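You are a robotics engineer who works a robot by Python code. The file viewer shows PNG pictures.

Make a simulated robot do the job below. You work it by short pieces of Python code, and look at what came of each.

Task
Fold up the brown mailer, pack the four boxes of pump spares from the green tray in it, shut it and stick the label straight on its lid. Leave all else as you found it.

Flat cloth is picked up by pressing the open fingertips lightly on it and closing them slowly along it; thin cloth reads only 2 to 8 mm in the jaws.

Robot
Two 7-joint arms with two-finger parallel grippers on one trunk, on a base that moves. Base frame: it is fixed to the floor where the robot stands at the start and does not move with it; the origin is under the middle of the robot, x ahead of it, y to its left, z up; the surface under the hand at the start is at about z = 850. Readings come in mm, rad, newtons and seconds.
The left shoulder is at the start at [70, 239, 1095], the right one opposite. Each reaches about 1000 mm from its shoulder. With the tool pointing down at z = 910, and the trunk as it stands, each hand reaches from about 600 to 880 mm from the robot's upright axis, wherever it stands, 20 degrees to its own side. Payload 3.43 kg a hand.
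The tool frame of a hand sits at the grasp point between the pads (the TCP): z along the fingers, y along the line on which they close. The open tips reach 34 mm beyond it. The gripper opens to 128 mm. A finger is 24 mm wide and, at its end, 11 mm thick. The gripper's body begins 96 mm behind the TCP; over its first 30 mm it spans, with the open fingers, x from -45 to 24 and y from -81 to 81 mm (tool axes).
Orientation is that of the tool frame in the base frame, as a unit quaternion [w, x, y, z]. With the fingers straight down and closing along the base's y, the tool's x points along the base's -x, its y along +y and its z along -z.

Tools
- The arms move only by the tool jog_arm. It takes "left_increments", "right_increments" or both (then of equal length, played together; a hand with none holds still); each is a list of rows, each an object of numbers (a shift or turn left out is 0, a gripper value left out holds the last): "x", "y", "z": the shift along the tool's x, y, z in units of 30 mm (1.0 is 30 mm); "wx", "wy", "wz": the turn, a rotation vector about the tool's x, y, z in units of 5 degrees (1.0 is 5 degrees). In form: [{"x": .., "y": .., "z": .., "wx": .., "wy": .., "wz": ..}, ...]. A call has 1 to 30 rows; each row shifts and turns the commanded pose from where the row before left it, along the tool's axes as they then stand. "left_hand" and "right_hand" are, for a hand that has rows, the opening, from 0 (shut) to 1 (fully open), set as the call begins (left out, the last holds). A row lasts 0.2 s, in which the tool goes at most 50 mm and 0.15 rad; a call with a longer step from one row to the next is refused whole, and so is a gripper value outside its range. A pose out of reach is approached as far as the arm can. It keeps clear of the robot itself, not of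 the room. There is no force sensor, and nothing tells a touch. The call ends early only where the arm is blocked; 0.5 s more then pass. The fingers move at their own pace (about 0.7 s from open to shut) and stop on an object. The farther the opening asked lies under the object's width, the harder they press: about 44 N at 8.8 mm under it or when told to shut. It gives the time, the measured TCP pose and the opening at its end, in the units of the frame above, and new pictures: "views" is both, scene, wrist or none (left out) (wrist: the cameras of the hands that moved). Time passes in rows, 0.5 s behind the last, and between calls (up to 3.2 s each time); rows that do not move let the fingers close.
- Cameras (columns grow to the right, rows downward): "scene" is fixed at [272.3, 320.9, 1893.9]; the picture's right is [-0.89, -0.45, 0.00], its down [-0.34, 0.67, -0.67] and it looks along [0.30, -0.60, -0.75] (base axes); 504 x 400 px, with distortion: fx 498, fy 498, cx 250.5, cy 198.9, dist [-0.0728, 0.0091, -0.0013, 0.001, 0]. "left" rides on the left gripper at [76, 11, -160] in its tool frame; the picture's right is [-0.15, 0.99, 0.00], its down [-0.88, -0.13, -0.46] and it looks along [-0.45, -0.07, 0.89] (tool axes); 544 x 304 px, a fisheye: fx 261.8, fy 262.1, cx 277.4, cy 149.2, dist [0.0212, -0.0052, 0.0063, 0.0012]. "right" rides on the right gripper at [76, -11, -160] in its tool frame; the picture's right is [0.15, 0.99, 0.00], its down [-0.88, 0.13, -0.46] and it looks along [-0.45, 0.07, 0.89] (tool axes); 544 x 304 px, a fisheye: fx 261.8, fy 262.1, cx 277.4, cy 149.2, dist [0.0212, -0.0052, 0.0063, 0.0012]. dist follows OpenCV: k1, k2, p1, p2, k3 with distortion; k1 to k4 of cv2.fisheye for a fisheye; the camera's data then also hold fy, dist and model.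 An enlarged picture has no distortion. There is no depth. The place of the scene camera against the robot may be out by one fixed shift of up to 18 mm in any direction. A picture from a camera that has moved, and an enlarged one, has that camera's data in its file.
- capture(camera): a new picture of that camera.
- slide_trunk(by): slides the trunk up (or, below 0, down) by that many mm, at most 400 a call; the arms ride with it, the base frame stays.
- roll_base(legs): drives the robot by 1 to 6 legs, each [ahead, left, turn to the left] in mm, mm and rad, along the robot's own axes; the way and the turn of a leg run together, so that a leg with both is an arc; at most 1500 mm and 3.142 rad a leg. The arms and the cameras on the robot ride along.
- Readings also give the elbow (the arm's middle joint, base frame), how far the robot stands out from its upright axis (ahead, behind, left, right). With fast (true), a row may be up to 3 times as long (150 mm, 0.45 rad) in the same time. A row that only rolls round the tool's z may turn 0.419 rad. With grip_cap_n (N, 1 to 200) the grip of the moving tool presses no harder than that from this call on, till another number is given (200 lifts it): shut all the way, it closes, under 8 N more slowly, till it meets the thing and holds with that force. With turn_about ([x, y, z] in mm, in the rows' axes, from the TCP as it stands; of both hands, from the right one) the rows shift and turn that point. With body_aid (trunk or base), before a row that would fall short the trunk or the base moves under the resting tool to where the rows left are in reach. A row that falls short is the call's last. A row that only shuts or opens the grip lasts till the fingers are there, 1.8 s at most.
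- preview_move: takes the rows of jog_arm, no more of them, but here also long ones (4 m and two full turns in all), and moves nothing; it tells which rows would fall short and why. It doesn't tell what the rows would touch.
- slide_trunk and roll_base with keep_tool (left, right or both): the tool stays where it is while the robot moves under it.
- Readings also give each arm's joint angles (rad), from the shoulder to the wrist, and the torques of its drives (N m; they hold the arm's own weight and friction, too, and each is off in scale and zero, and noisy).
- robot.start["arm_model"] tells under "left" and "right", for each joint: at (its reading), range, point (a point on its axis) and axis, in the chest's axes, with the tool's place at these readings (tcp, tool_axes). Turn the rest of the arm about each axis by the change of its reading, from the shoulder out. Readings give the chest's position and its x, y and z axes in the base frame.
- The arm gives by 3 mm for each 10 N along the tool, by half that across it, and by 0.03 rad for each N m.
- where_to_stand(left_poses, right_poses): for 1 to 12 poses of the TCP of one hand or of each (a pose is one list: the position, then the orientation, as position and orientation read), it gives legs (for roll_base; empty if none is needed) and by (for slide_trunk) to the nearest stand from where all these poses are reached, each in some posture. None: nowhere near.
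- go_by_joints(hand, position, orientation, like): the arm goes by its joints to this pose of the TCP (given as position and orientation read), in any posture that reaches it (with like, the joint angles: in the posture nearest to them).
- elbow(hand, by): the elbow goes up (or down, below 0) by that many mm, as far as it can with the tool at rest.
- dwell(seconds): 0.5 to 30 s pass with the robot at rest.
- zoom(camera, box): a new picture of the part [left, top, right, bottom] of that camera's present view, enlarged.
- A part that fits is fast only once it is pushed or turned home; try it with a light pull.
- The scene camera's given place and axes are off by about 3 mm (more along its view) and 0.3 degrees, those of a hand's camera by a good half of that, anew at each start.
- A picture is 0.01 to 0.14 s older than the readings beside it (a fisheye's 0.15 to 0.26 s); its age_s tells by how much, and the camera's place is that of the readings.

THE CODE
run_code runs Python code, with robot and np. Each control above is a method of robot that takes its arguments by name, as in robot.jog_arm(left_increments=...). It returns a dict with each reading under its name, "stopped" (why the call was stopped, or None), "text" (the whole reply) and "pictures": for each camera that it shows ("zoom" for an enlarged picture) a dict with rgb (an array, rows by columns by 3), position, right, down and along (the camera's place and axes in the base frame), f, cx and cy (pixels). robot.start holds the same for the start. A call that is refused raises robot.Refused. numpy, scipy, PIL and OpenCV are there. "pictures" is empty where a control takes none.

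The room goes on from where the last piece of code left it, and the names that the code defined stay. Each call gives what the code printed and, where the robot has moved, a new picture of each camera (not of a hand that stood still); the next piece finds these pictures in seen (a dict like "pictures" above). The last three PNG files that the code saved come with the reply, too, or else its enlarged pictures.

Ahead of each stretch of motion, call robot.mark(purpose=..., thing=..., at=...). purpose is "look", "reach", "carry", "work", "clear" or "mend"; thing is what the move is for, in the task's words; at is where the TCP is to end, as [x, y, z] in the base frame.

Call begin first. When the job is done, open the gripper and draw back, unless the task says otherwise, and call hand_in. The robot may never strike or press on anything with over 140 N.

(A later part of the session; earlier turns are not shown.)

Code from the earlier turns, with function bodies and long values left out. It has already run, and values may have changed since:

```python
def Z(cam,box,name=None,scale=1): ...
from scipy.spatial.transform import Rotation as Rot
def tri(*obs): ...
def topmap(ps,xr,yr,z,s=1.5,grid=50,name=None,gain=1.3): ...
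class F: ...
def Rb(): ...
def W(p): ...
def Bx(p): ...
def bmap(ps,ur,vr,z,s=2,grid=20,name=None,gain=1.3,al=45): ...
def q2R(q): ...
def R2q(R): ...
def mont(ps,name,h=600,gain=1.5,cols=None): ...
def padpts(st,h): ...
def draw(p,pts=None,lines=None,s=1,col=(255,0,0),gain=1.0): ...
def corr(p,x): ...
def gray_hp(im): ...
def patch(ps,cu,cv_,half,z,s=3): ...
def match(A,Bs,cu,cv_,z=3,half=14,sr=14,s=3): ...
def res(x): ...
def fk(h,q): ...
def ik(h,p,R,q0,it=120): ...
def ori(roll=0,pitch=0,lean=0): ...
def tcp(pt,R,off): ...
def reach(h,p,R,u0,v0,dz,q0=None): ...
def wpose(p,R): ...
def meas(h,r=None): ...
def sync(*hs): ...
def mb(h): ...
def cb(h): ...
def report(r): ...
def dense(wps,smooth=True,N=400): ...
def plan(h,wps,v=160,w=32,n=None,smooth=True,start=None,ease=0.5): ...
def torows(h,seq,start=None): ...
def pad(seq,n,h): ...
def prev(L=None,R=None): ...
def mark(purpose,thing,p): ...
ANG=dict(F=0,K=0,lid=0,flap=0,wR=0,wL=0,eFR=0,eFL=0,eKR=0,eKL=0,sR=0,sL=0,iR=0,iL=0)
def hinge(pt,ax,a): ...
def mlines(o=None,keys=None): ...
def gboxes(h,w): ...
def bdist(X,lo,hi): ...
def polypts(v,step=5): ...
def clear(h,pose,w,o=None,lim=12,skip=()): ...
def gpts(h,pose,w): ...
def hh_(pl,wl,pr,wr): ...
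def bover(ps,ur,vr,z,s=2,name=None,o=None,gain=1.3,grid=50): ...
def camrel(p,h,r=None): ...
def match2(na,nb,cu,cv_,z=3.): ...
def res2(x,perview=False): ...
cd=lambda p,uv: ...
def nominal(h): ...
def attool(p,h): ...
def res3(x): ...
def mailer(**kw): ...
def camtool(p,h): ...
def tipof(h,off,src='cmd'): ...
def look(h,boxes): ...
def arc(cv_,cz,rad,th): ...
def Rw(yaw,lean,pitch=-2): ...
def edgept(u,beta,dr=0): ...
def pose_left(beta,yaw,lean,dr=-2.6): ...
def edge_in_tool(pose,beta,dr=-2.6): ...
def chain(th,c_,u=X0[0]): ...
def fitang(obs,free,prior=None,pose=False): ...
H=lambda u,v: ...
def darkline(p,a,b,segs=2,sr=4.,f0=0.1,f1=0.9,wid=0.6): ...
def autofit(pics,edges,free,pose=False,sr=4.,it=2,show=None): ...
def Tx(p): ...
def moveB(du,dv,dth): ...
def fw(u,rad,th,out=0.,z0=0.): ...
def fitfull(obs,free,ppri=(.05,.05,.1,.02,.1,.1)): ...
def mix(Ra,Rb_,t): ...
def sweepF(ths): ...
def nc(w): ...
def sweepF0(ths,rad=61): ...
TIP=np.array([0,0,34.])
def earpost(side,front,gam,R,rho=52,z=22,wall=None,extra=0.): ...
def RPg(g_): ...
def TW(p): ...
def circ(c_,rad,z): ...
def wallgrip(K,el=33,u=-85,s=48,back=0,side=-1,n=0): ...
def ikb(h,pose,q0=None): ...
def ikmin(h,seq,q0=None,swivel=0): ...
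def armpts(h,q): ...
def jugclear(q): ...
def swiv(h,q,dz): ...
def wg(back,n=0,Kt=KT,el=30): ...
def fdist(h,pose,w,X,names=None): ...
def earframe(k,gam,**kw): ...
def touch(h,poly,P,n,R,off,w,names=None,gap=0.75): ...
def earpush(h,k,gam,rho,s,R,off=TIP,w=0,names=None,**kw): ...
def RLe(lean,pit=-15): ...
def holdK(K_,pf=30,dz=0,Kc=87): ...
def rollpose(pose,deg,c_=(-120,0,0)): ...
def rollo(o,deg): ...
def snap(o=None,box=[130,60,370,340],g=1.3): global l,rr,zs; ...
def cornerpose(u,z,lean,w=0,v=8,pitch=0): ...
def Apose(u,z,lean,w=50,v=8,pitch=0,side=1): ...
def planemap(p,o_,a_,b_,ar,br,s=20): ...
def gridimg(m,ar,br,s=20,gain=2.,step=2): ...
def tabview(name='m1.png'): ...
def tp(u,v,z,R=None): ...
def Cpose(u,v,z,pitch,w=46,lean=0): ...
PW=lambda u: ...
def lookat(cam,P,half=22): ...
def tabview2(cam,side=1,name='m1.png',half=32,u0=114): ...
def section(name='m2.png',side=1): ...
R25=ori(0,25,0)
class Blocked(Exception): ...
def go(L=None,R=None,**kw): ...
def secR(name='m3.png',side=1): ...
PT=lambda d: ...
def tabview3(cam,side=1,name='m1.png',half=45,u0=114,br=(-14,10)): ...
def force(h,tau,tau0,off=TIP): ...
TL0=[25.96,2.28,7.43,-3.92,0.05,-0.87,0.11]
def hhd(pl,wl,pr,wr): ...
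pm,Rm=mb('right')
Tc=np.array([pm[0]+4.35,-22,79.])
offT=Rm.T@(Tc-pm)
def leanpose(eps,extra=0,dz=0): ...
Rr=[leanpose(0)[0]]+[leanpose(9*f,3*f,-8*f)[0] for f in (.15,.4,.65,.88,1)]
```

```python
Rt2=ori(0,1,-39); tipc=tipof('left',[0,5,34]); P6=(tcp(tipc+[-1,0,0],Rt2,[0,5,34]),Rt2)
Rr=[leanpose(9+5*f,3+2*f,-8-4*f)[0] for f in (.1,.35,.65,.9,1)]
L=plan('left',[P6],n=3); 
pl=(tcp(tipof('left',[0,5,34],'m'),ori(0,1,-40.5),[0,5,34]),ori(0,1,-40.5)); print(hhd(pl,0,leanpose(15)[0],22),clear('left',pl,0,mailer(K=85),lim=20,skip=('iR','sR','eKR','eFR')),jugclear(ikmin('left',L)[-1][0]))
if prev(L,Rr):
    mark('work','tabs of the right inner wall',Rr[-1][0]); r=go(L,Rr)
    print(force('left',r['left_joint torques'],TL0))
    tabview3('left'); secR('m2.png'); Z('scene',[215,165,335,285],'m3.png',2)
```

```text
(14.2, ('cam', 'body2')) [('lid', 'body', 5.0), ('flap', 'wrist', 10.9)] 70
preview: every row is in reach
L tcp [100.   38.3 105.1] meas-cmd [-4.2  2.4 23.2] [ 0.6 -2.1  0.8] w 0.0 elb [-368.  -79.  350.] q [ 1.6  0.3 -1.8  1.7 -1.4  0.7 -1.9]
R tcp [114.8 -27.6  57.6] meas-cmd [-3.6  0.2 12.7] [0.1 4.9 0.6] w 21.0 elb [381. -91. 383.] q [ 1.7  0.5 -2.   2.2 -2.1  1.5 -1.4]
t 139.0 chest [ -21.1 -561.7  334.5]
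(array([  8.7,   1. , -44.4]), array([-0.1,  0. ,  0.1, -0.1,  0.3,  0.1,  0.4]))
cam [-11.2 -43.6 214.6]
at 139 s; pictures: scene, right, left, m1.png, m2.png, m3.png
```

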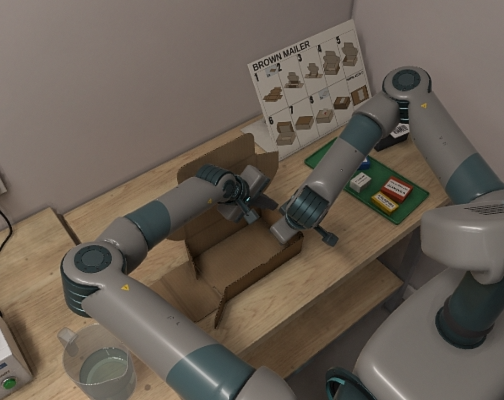

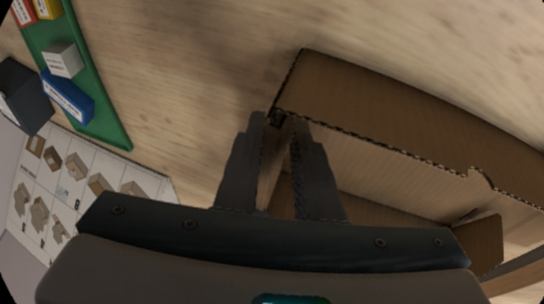

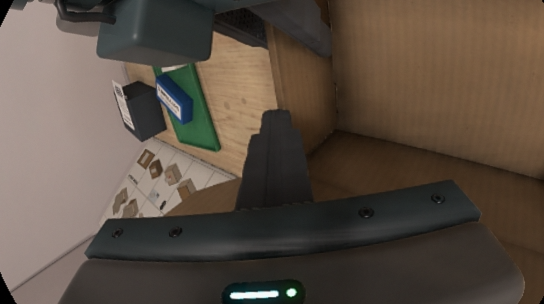

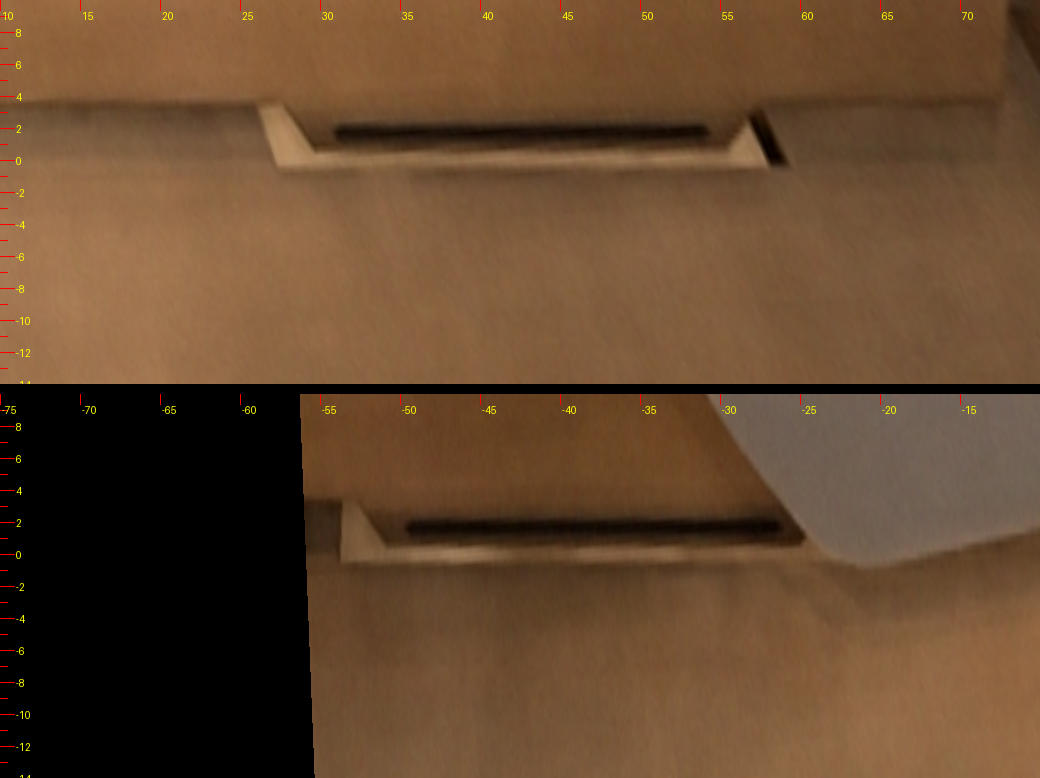

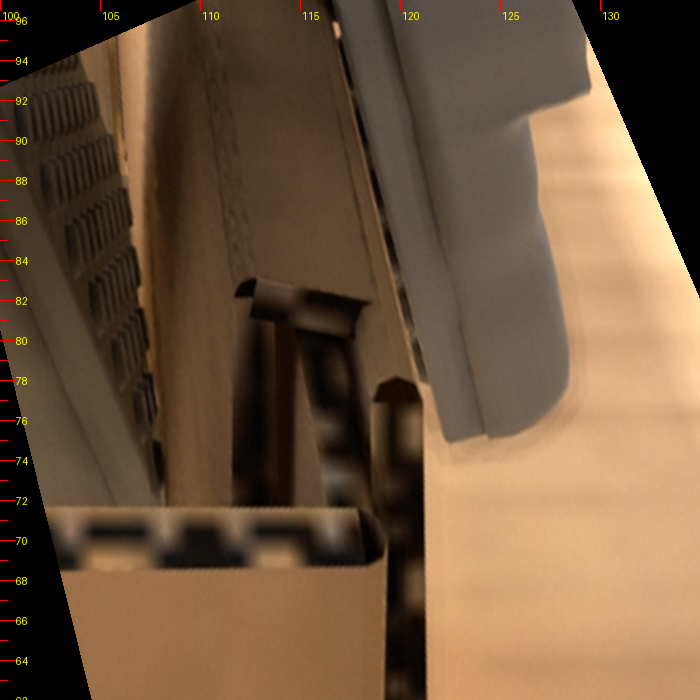

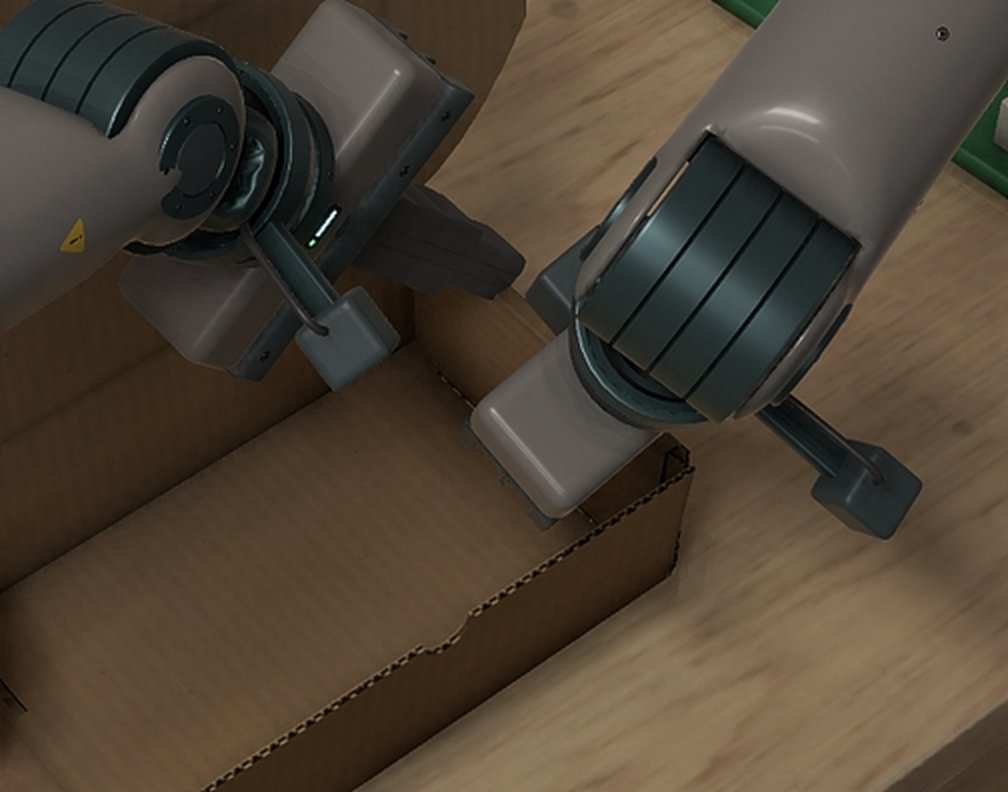

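```python
Rr=[cb('right')]+plan('right',[tp(116,-16,36,R25)],n=5)
mark('work','tabs of the right inner wall',Rr[-1][0]); r=go(None,Rr,rw=36)
print(force('left',r['left_joint torques'],TL0))
tabview3('left'); secR('m2.png'); Z('scene',[215,165,335,285],'m3.png',2)
```

```text
L tcp [103.2  38.9 105.5] meas-cmd [-0.9  3.  23.6] [ 0.5 -2.7  0.3] w 0.0 elb [-366.  -80.  347.] q [ 1.6  0.3 -1.8  1.7 -1.3  0.7 -1.9]
R tcp [115.  -31.8  65.2] meas-cmd [-1.  -1.4 -1.6] [-0.2  0.3  0.2] w 36.0 elb [ 442. -123.  372.] q [ 1.7  0.6 -1.9  2.3 -2.1  1.4 -1.3]
t 141.6 chest [ -21.6 -559.5  333.1]
(array([ -1.3,   0.7, -43.4]), array([-0.5,  0.1,  0.6, -0.3,  0.4,  0.5,  0.2]))
cam [ -8.1 -40.9 213.8]
at 142 s; pictures: scene, right, left, m1.png, m2.png, m3.png
```

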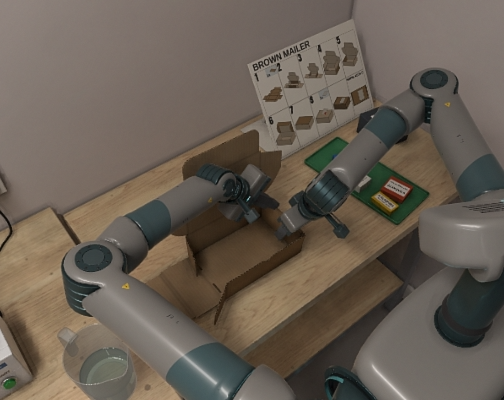

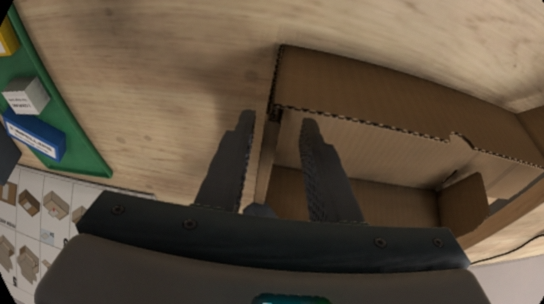

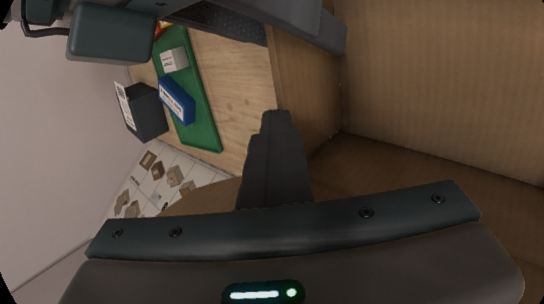

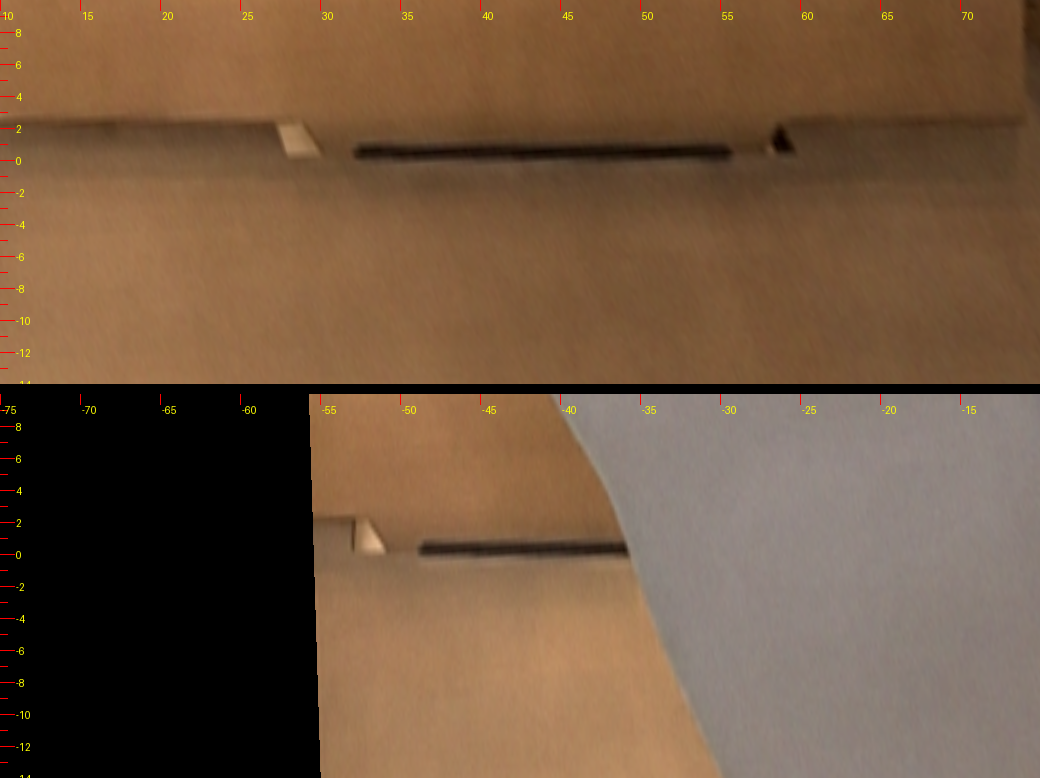

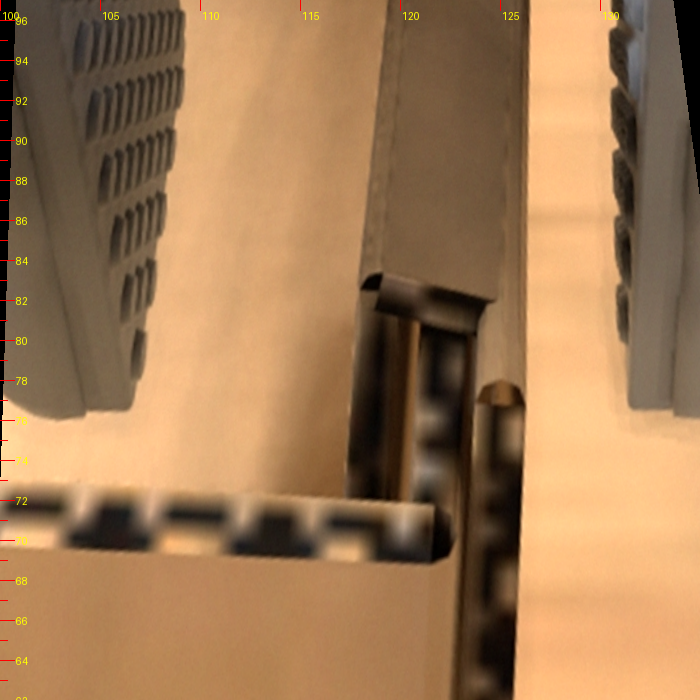

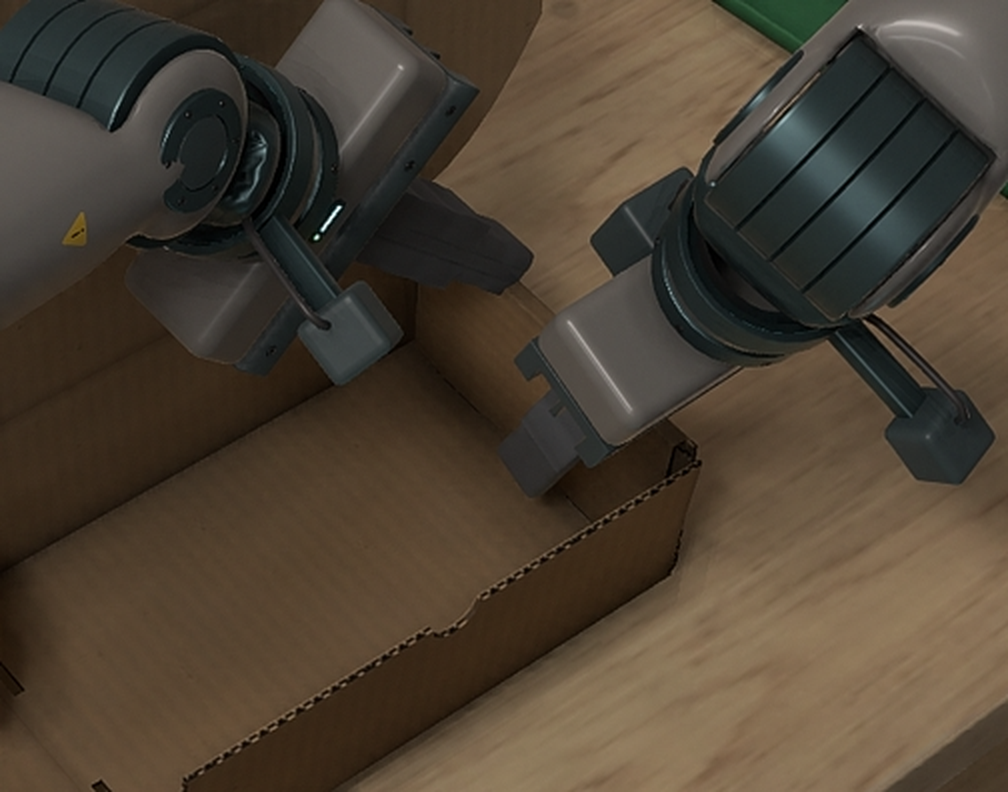

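```python
Rp=ori(0,0,-4); PF=lambda u,z,w=36:(tcp([u,-54,z],Rp,[0,w/2,34]),Rp)
Rr=plan('right',[tp(116,-34,74,ori(0,20,0)),tp(120,-46,94,ori(0,10,-2)),PF(118.5,90)],v=100,w=30)
P7=(cb('left')[0]+[-3.5,0,3],cb('left')[1]); L=plan('left',[P7],n=3)
for b_ in Rr: print((b_[0]+b_[1]@TIP).round(),hhd(mb('left'),0,b_,36),clear('right',b_,36,lim=6))
print(hhd(mb('left'),0,PF(118.5,79),36))
```

```text
[116. -20.  44.] (35.2, ('cam', 'body')) []
[116. -28.  61.] (33.1, ('cam', 'body')) []
[116. -35.  77.] (32.7, ('cam', 'body')) []
[118. -42.  90.] (30.1, ('body2', 'body')) []
[122. -48.  94.] (22.7, ('body2', 'body')) []
[131. -52.  93.] (15.4, ('body2', 'body')) []
[136. -54.  91.] (10.0, ('body2', 'body')) []
(10.2, ('body2', 'body2'))
at 142 s; pictures: none, as the robot has not moved
```

```python
Rp=ori(0,1.5,-4); PF=lambda u,z,w=36:(tcp([u,-58,z],Rp,[0,w/2,34]),Rp)
Rr=plan('right',[tp(116,-34,74,ori(0,20,0)),tp(120,-48,94,ori(0,11,-2)),PF(118.5,88)],v=100,w=30)
print([hhd(mb('left'),0,b_,36)[0] for b_ in Rr])
if prev(L,Rr):
    mark('reach','top of the right double wall',Rr[-1][0]); r=go(L,Rr)
    print(force('left',r['left_joint torques'],TL0)); TR0=r['right_joint torques']
    tabview3('left'); zz=lookat('right',[118,-62,82],30); draw(zz,s=2,gain=1.8,pts=W(np.array([[114.5,-71,82],[122,-75,80]]))).save('m2.png')
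    z1=lookat('scene',[118,-70,76],12); gridimg(planemap(z1,[0,-71,0],[1,0,0],[0,0,1],(100,135),(60,105),s=20),(100,135),(60,105),s=20,gain=2.8).save('m3.png')
```

```text
[35.3, 33.2, 32.9, 32.2, 27.8, 22.5, 18.2]
preview: every row is in reach
L tcp [ 99.8  38.4 105.9] meas-cmd [-0.8  2.5 21. ] [ 0.6 -2.3  0.4] w 0.0 elb [-368.  -75.  344.] q [ 1.6  0.3 -1.8  1.7 -1.4  0.7 -1.9]
R tcp [130.9 -59.6 120. ] meas-cmd [-3.2 -0.7 -3.2] [-0.2  0.3  0.4] w 36.0 elb [ 445. -130.  416.] q [ 1.8  0.6 -1.8  2.1 -1.5  1.4 -1.7]
t 143.3 chest [ -21.2 -558.   334.8]
(array([  0.4,   0.2, -40.4]), array([-0.6,  0.2,  0.6, -0.2,  0.3,  0.3,  0.1]))
cam [-10.6 -41.1 216. ]
at 143 s; pictures: scene, right, left, m1.png, m2.png, m3.png
```

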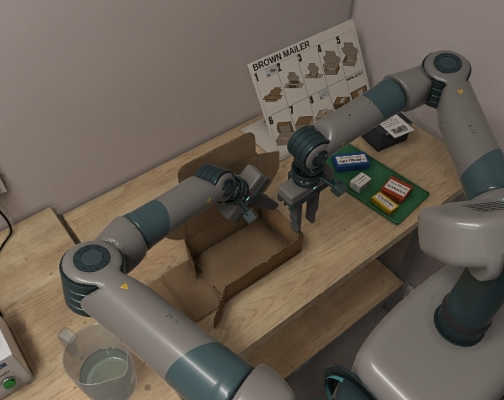

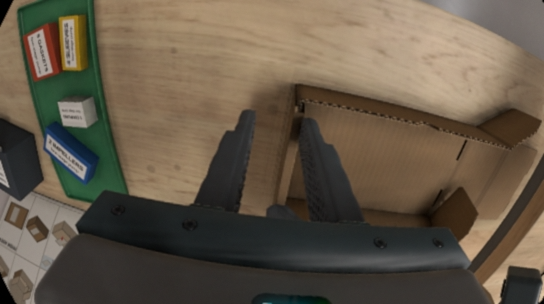

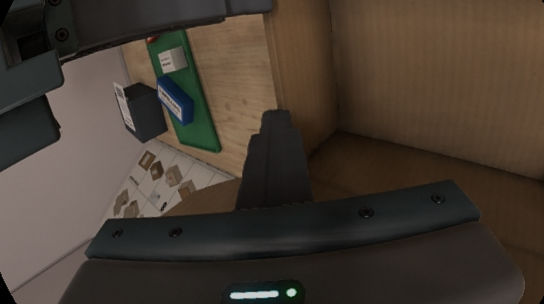

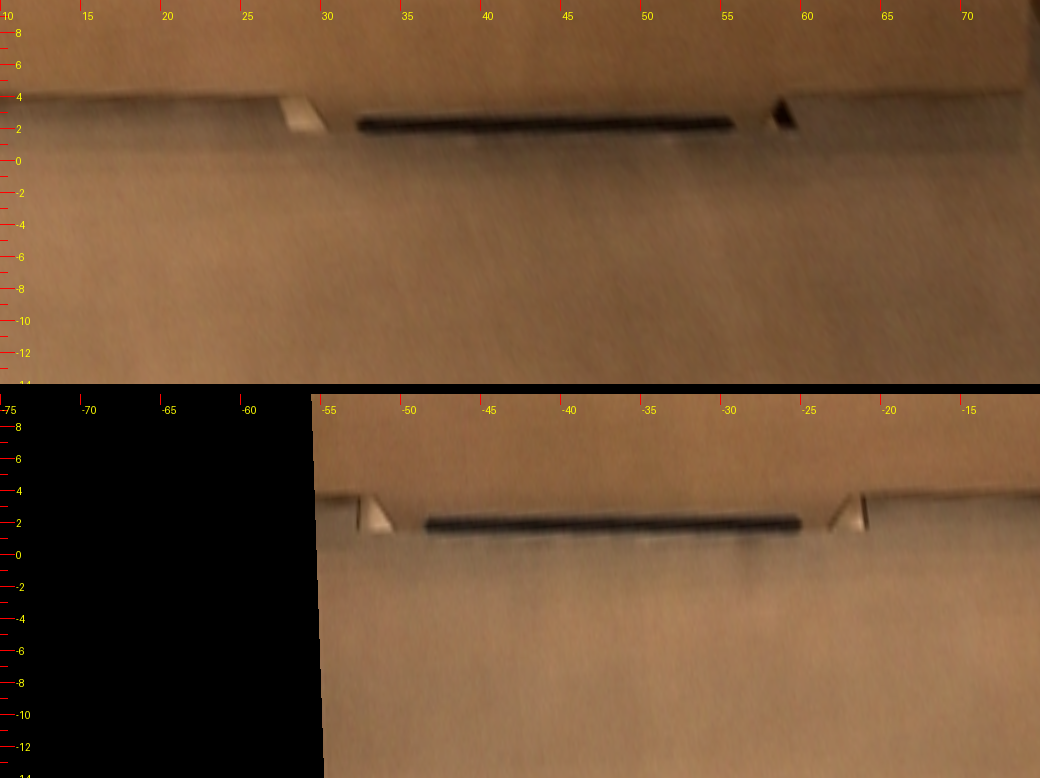

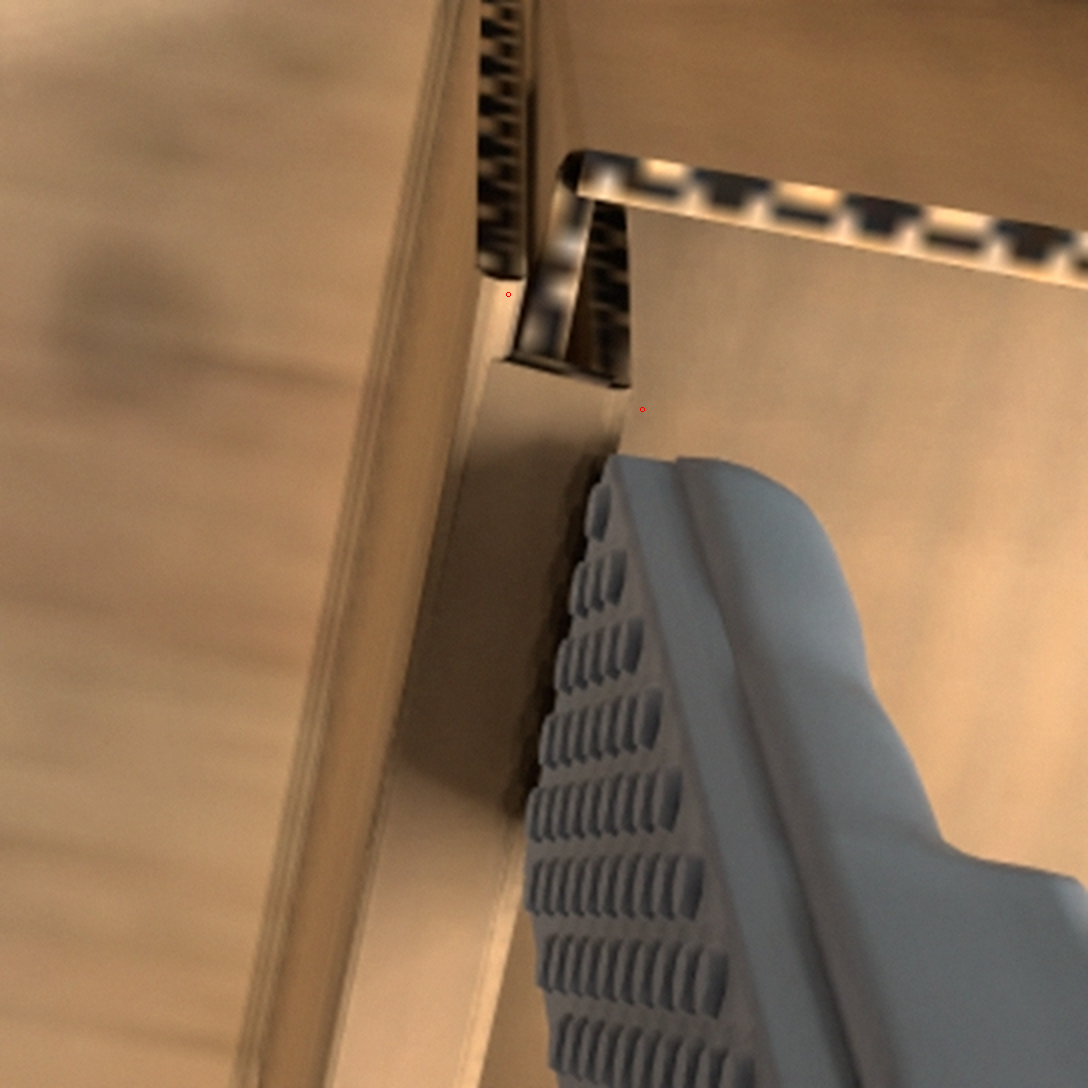

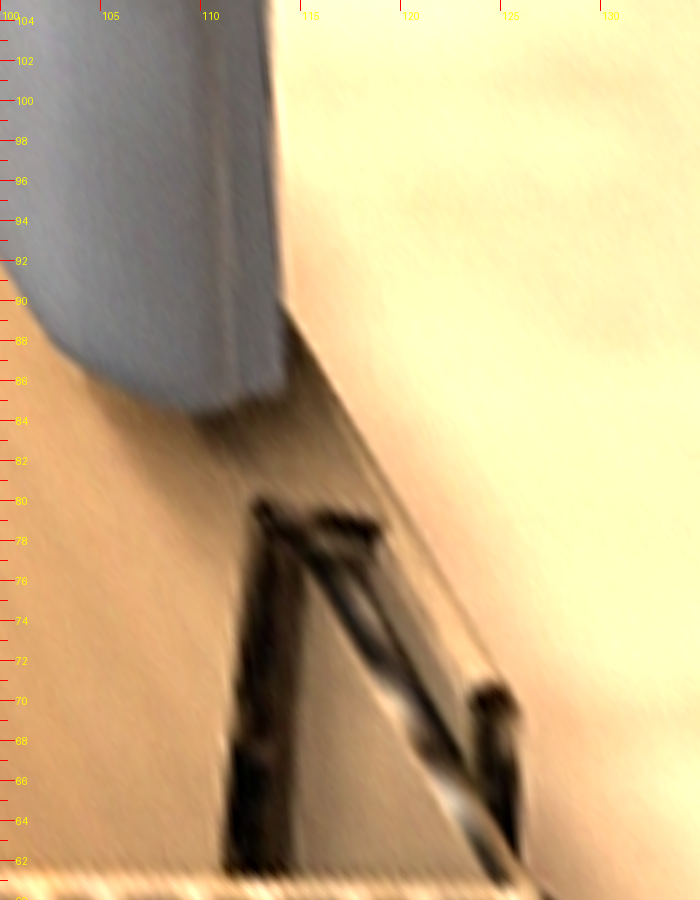

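```python
mark('work','top of the right double wall',PF(120.5,76)[0]); r=go(None,[PF(121,88),PF(121,84),PF(120.5,76)])
zz=lookat('right',[118,-62,82],30); draw(zz,s=1.4,gain=1.8).save('m1.png'); print(force('right',r['right_joint torques'],TR0))
```

```text
L tcp [ 99.3  38.4 105.8] meas-cmd [-1.3  2.4 20.9] [ 0.7 -2.4  0.4] w 0.0 elb [-371.  -76.  346.] q [ 1.6  0.3 -1.8  1.7 -1.4  0.7 -1.9]
R tcp [134.9 -58.6 115.3] meas-cmd [-1.2  0.3  4.1] [-0.1  0.7  0.5] w 35.6 elb [ 447. -133.  417.] q [ 1.8  0.6 -1.8  2.1 -1.5  1.4 -1.7]
t 144.3 chest [ -21.6 -559.3  333.9]
(array([ -2.3,  -0. , -20.3]), array([ 0.2, -0.1, -0.3, -0.1,  0.2, -0.2, -0.1]))
at 144 s; pictures: scene, right, m1.png
```

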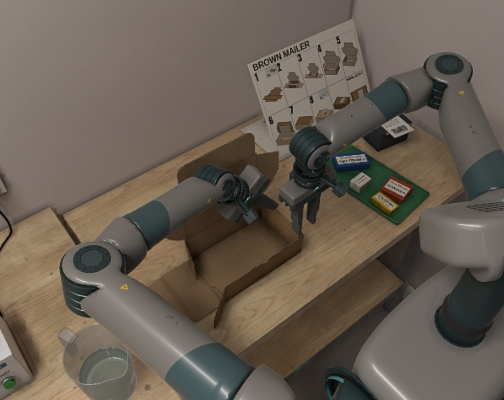

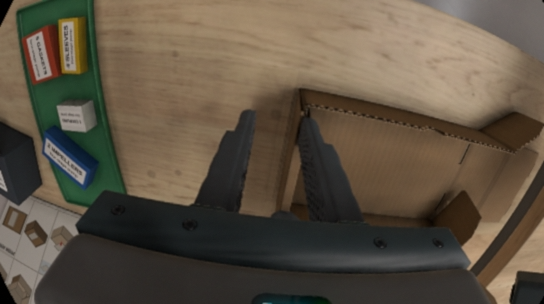

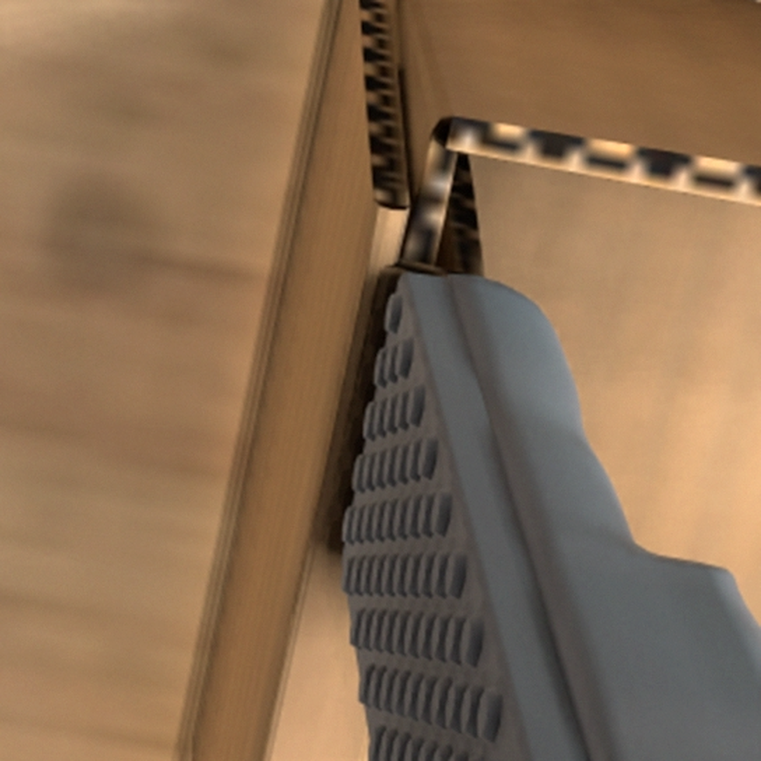

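```python
Rp2=ori(0,1.0,-6.5); PF2=lambda z:(tcp([119.5,-58,z],Rp2,[0,18,34]),Rp2)
Rr=plan('right',[PF2(56)],n=4,ease=0.2); P8=(cb('left')[0]+[-6,0,30],cb('left')[1]); L=[cb('left')]*2+plan('left',[P8],n=4)
print([hhd(a_,0,(b_[0]+[0,0,25],b_[1]),36)[0] for a_,b_ in zip(L,pad(Rr,6,'right'))])
mark('work','top of the right double wall',Rr[-1][0]); r=go(L,Rr); print(force('right',r['right_joint torques'],TR0))
tabview3('left'); z1=lookat('scene',[118,-70,76],12); gridimg(planemap(z1,[0,-71,0],[1,0,0],[0,0,1],(100,135),(60,105),s=20),(100,135),(60,105),s=20,gain=2.8).save('m2.png')
```

```text
[15.8, 15.6, 15.5, 15.5, 15.6, 15.7]
t: 145.9
left_position: [604.1, -428.2, 955.9]
left_orientation: [-0.061, 0.202, 0.915, -0.343]
left_grip_width: 0.0
left_joint angles: [1.621, 0.325, -1.77, 1.681, -1.353, 0.689, -1.902]
left_joint torques: [25.09, 2.13, 5.96, -3.79, -0.08, -0.56, 0.28]
left_elbow: [695.2, 46.2, 1196.2]
right_position: [502.5, -418.1, 967.0]
right_orientation: [-0.006, 0.212, 0.977, -0.032]
right_grip_width: 37.1
right_joint angles: [1.812, 0.634, -1.819, 2.119, -1.47, 1.445, -1.691]
right_joint torques: [24.23, -3.68, 7.51, -2.63, -0.15, -0.81, 0.0]
right_elbow: [303.4, -668.0, 1263.9]
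left joints allow a turn about the tool's z of: [1.047, -6.283]
right joints allow a turn about the tool's z of: [4.712, -1.222]
trunk travel left (down, up): [-665.0, 275.0]
robot x, y, heading: [110.7, -66.9, -0.428]
stands out: [648.0, 299.0, 416.0, 543.0]
chest position: [114.9, -68.6, 1184.3]
chest axes: [[0.9098, -0.415, -0.0041], [0.415, 0.9098, 0.0002], [0.0037, -0.0019, 1.0]]
stopped in row 6 (right hand): the arm was blocked; the commanded pose is now the measured one
STOPPED stopped in row 6 (right hand): the arm was blocked; the commanded pose is now the measured one
L tcp [ 98.4  41.  105.7] meas-cmd [ 3.7  5.1 -9.2] [ 0.8 -1.8  0.1] w 0.0 elb [-370.  -78.  346.] q [ 1.6  0.3 -1.8  1.7 -1.4  0.7 -1.9]
R tcp [132.3 -55.3 116.8] meas-cmd [-1.2  3.3 25. ] [-0.9  2.8  0.5] w 37.1 elb [ 443. -130.  414.] q [ 1.8  0.6 -1.8  2.1 -1.5  1.4 -1.7]
t 145.9 chest [ -19.7 -554.5  334.1]
Traceback (most recent call last):
  File "code112", line 4, in <module>
    mark('work','top of the right double wall',Rr[-1][0]); r=go(L,Rr); print(force('right',r['right_joint torques'],TR0))
                                                             ~~^^^^^^
  File "code91", line 6, in go
    sync('left','right'); raise Blocked(r_['stopped'])
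                          ^^^^^^^^^^^^^^^^^^^^^^^^^^^^
Blocked: stopped in row 6 (right hand): the arm was blocked; the commanded pose is now the measured one
at 146 s; pictures: scene, right, left
```

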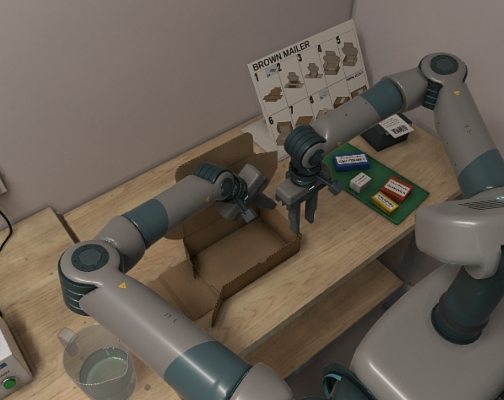

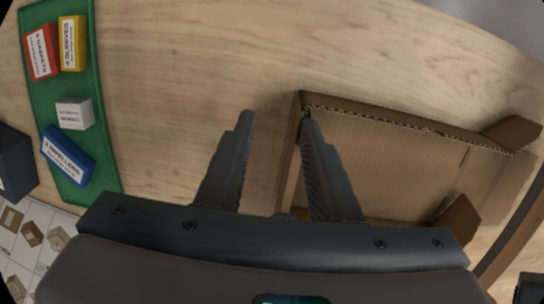

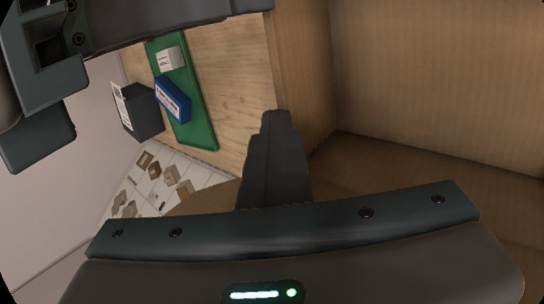

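```python
tabview3('left'); z1=lookat('scene',[118,-70,76],12); gridimg(planemap(z1,[0,-71,0],[1,0,0],[0,0,1],(100,135),(60,105),s=20),(100,135),(60,105),s=20,gain=2.8).save('m2.png')
zz=lookat('left',[117,15,82],36); draw(zz,s=1.5,gain=2.2).save('m3.png')
```

```text
cam [-12.7 -38.9 215.7]
at 146 s; pictures: m1.png, m2.png, m3.png
```

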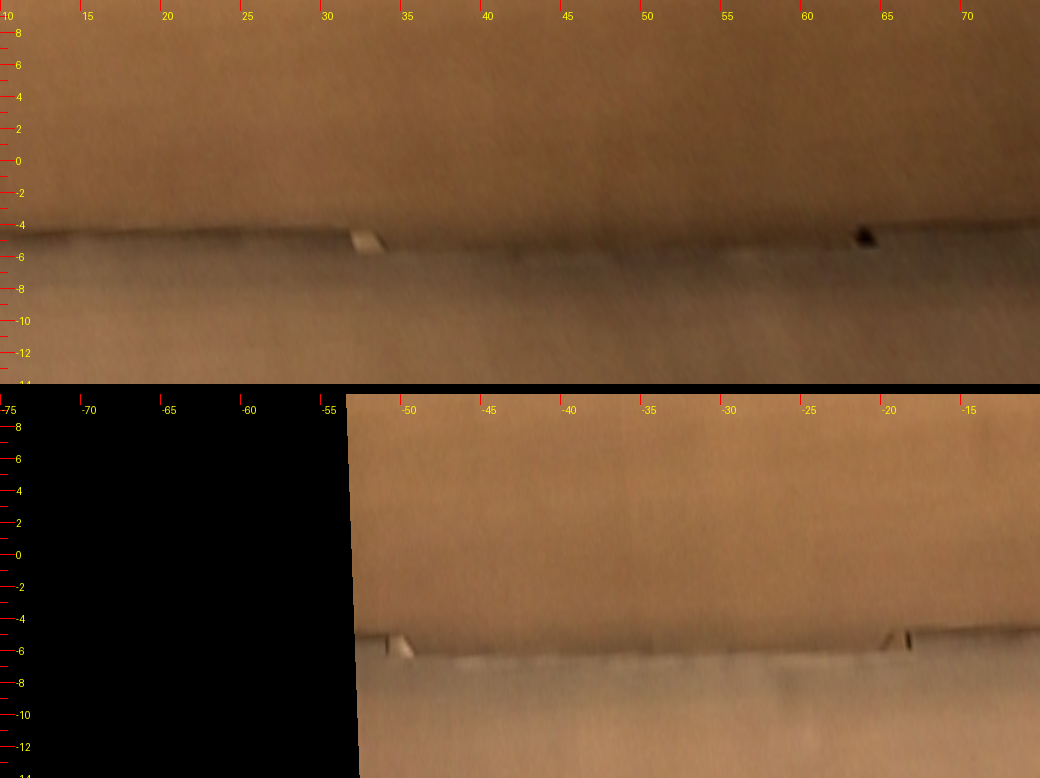

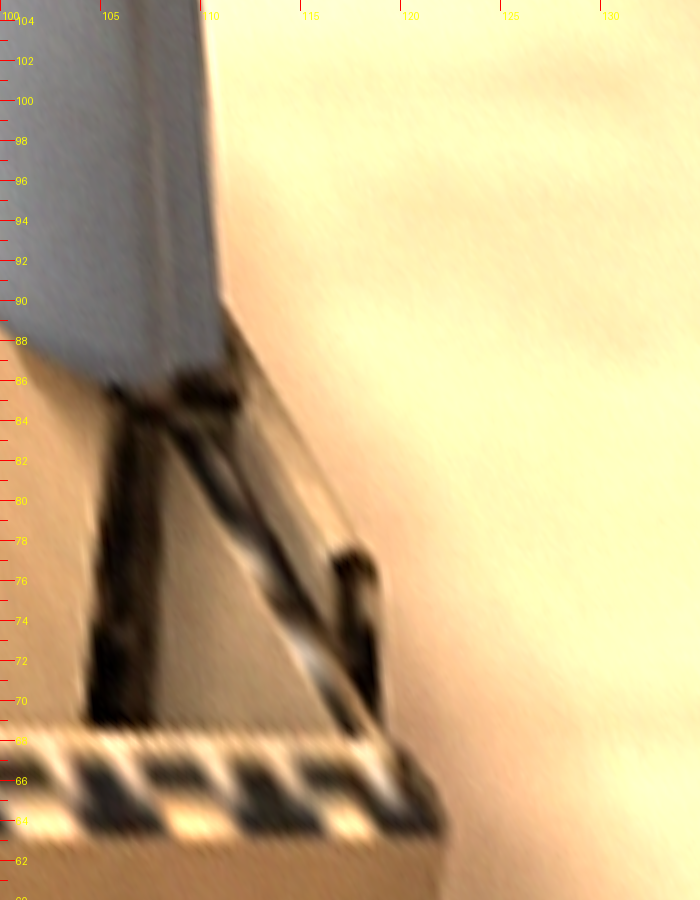

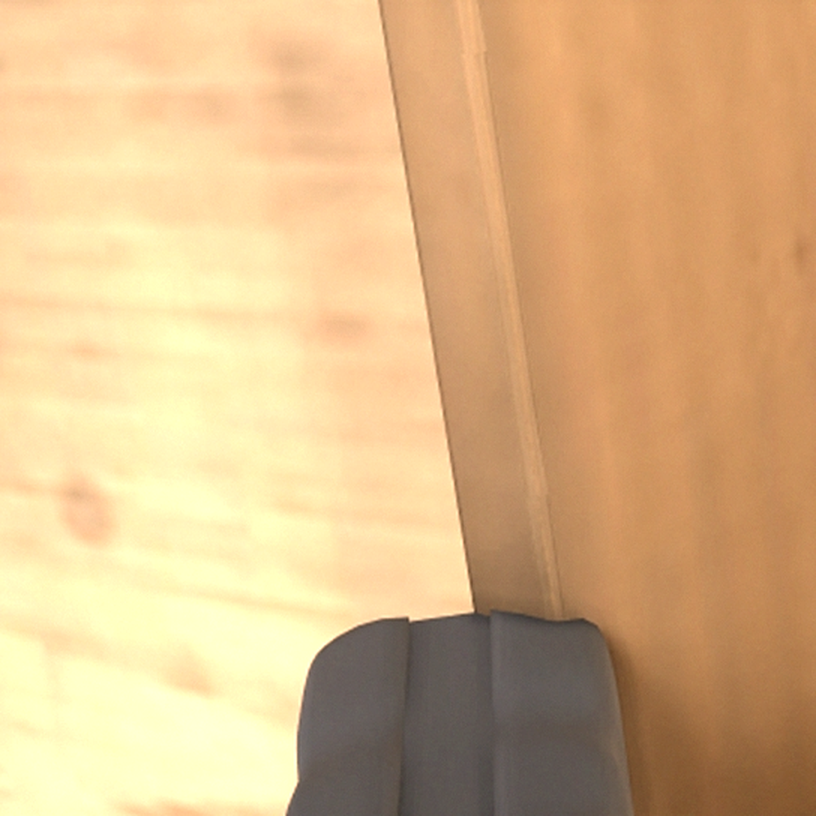

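```python
ANG.update(K=85,F=85)
za=Z('scene',[170,225,255,330]); draw(corr(za,'scene'),lines=mlines(mailer()),s=2,gain=1.6).save('m1.png')
zb=Z('scene',[245,185,320,270]); draw(corr(zb,'scene'),lines=mlines(mailer()),s=2,gain=1.7).save('m2.png')
zc=Z('right',[280,70,400,150]); draw(corr(zc,'right'),lines=[],s=2,gain=1.6).save('m3.png')
```

```text
at 146 s; pictures: m1.png, m2.png, m3.png
```

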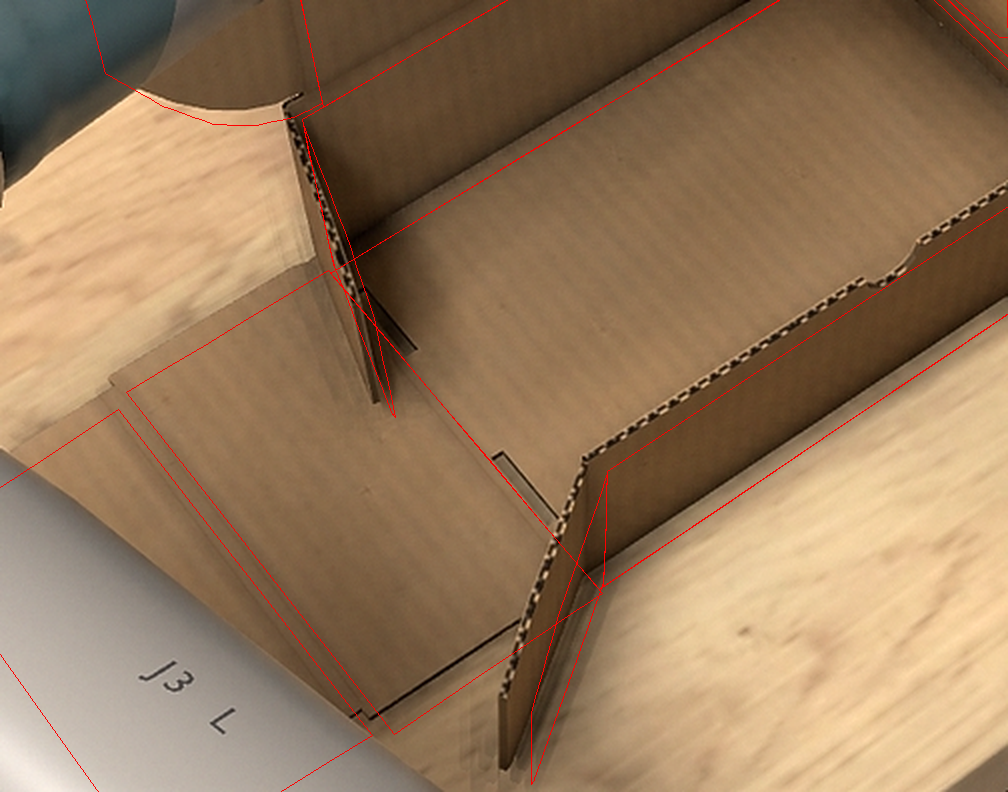

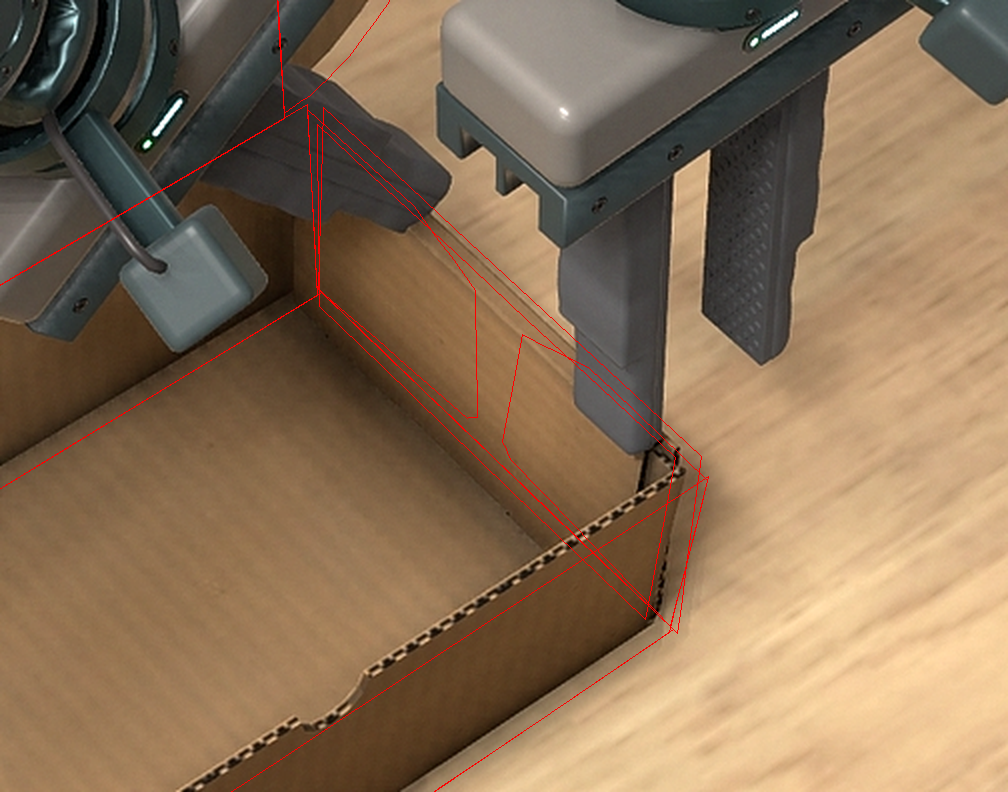

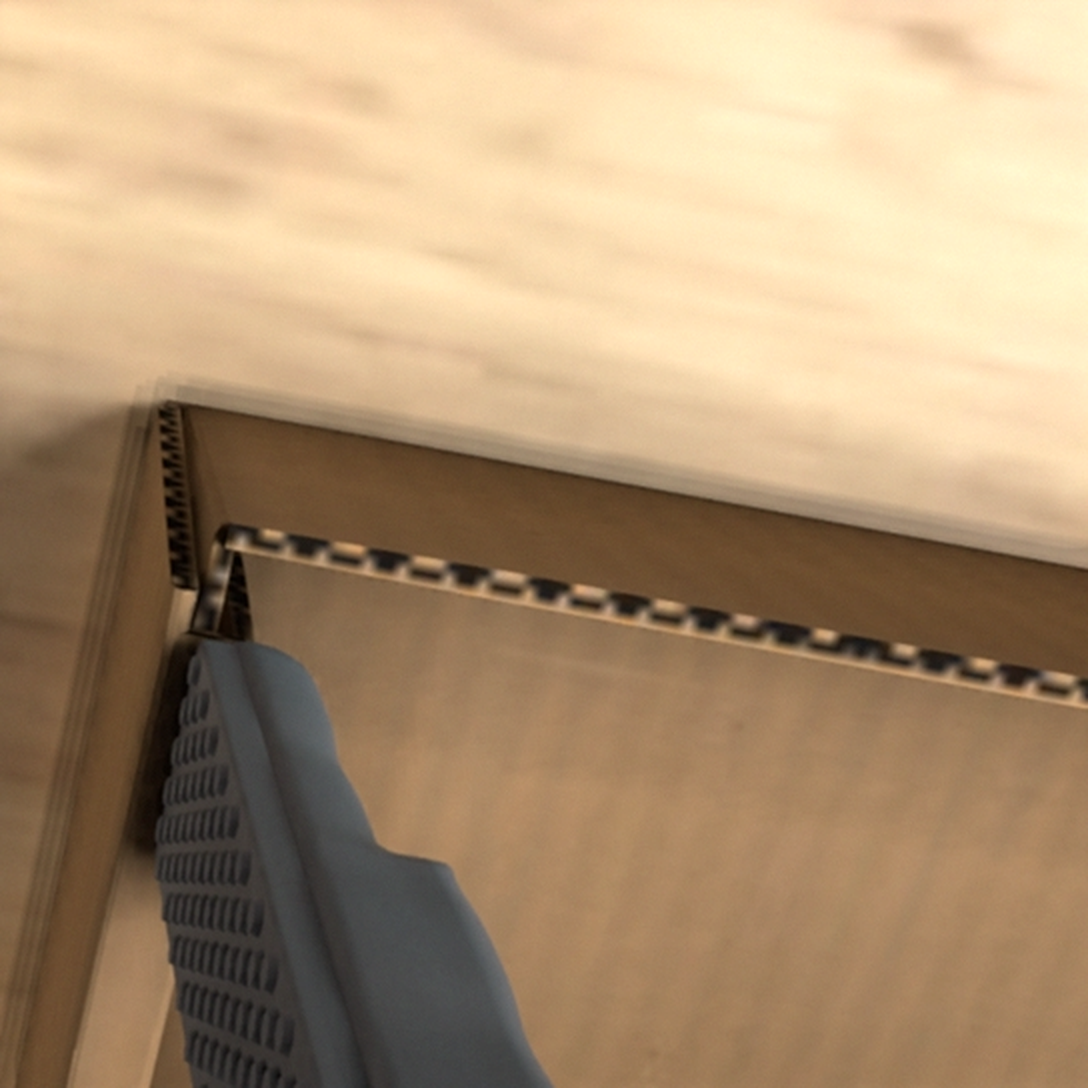

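```python
A_,B_,C_=corr(za,'scene'),corr(zb,'scene'),corr(zc,'right')
obs=[(A_,'sL',2,H(108,381)),(A_,'sL',1,H(369,719)),(A_,'F',0,H(583,574)),(A_,'F',3,H(586,459)),(A_,'K',3,H(286,104)),(A_,'K',(0,1),H(600,88)),
     (B_,'F',2,H(681,471)),(B_,'F',1,H(648,622)),(C_,'F',2,H(225,537)),(C_,'F',1,H(185,409)),(A_,'eKL',1,H(376,402)),(A_,'eFL',2,H(504,769))]
x,o=fitfull(obs,['F','K','eKL','eFL'])
moveB(x[4],x[5],x[6]); ANG.update(F=x[0],K=x[1],eKL=x[2],eFL=x[3])
print(tipof('left',TIP),tipof('right',TIP),tipof('right',[0,18.5,34]))
def jugc(pose,w=0):
    X=gpts('left',pose,w); X=X@Rb().T+W([0,0,0]); X=np.array([Tx(p) for p in X]); dh=np.maximum(np.hypot(X[:,0]+427,X[:,1]+106)-62,0); return round(float(np.hypot(dh,np.maximum(X[:,2]-200,0)).min()))
for d in (100,120,140):
  for ln in (-25,-35):
    R_=ori(0,0,ln); seq=plan('left',[(tcp([-100+d,-20,110],ori(0,0,-10),TIP),ori(0,0,-10)),(tcp([-298+d,8,10],R_,TIP),R_)])
    q,e=ikmin('left',seq)[-1]; print(d,ln,jugclear(q),jugc(seq[-1]),q.round(1),round(e,1))
```

```text
{'F': 84.7, 'K': 85.1, 'eKL': 74.3, 'eFL': -35.2, 'du': -1.9, 'dv': 7.1, 'yaw': -0.4, 'tilt': 0.0, 'roll': 0.0, 'dz': 0.3} res [ 0.1 -0.9  0.6  0.2 -0.5  0.1 -0.4  0.1 -0.7  1.1 -0.3  1.  -0.9 -0.5  0.2 -0.8 -0.2  0.4 -0.2 -0.2 -0.5 -0.1  0.4]
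box in table frame [-1.7  7.9  0. ] -0.64
[122.2  35.8  80. ] [136.9 -61.3  82.9] [118.4 -61.6  81.7]
100 -25 29 41 [ 1.7  0.8 -1.9  1.9 -1.3  0.9 -2.3] 0.0
100 -35 0 10 [ 1.6  0.9 -1.8  1.8 -1.2  0.9 -2.5] 0.0
120 -25 32 60 [ 1.7  0.8 -1.9  1.9 -1.3  0.9 -2.2] 0.0
120 -35 2 29 [ 1.6  0.9 -1.8  1.8 -1.2  0.8 -2.4] 0.0
140 -25 36 80 [ 1.7  0.8 -1.9  1.9 -1.3  0.9 -2.2] 0.0
140 -35 4 42 [ 1.6  0.9 -1.9  1.8 -1.2  0.8 -2.4] 0.0
at 146 s; pictures: none, as the robot has not moved
```

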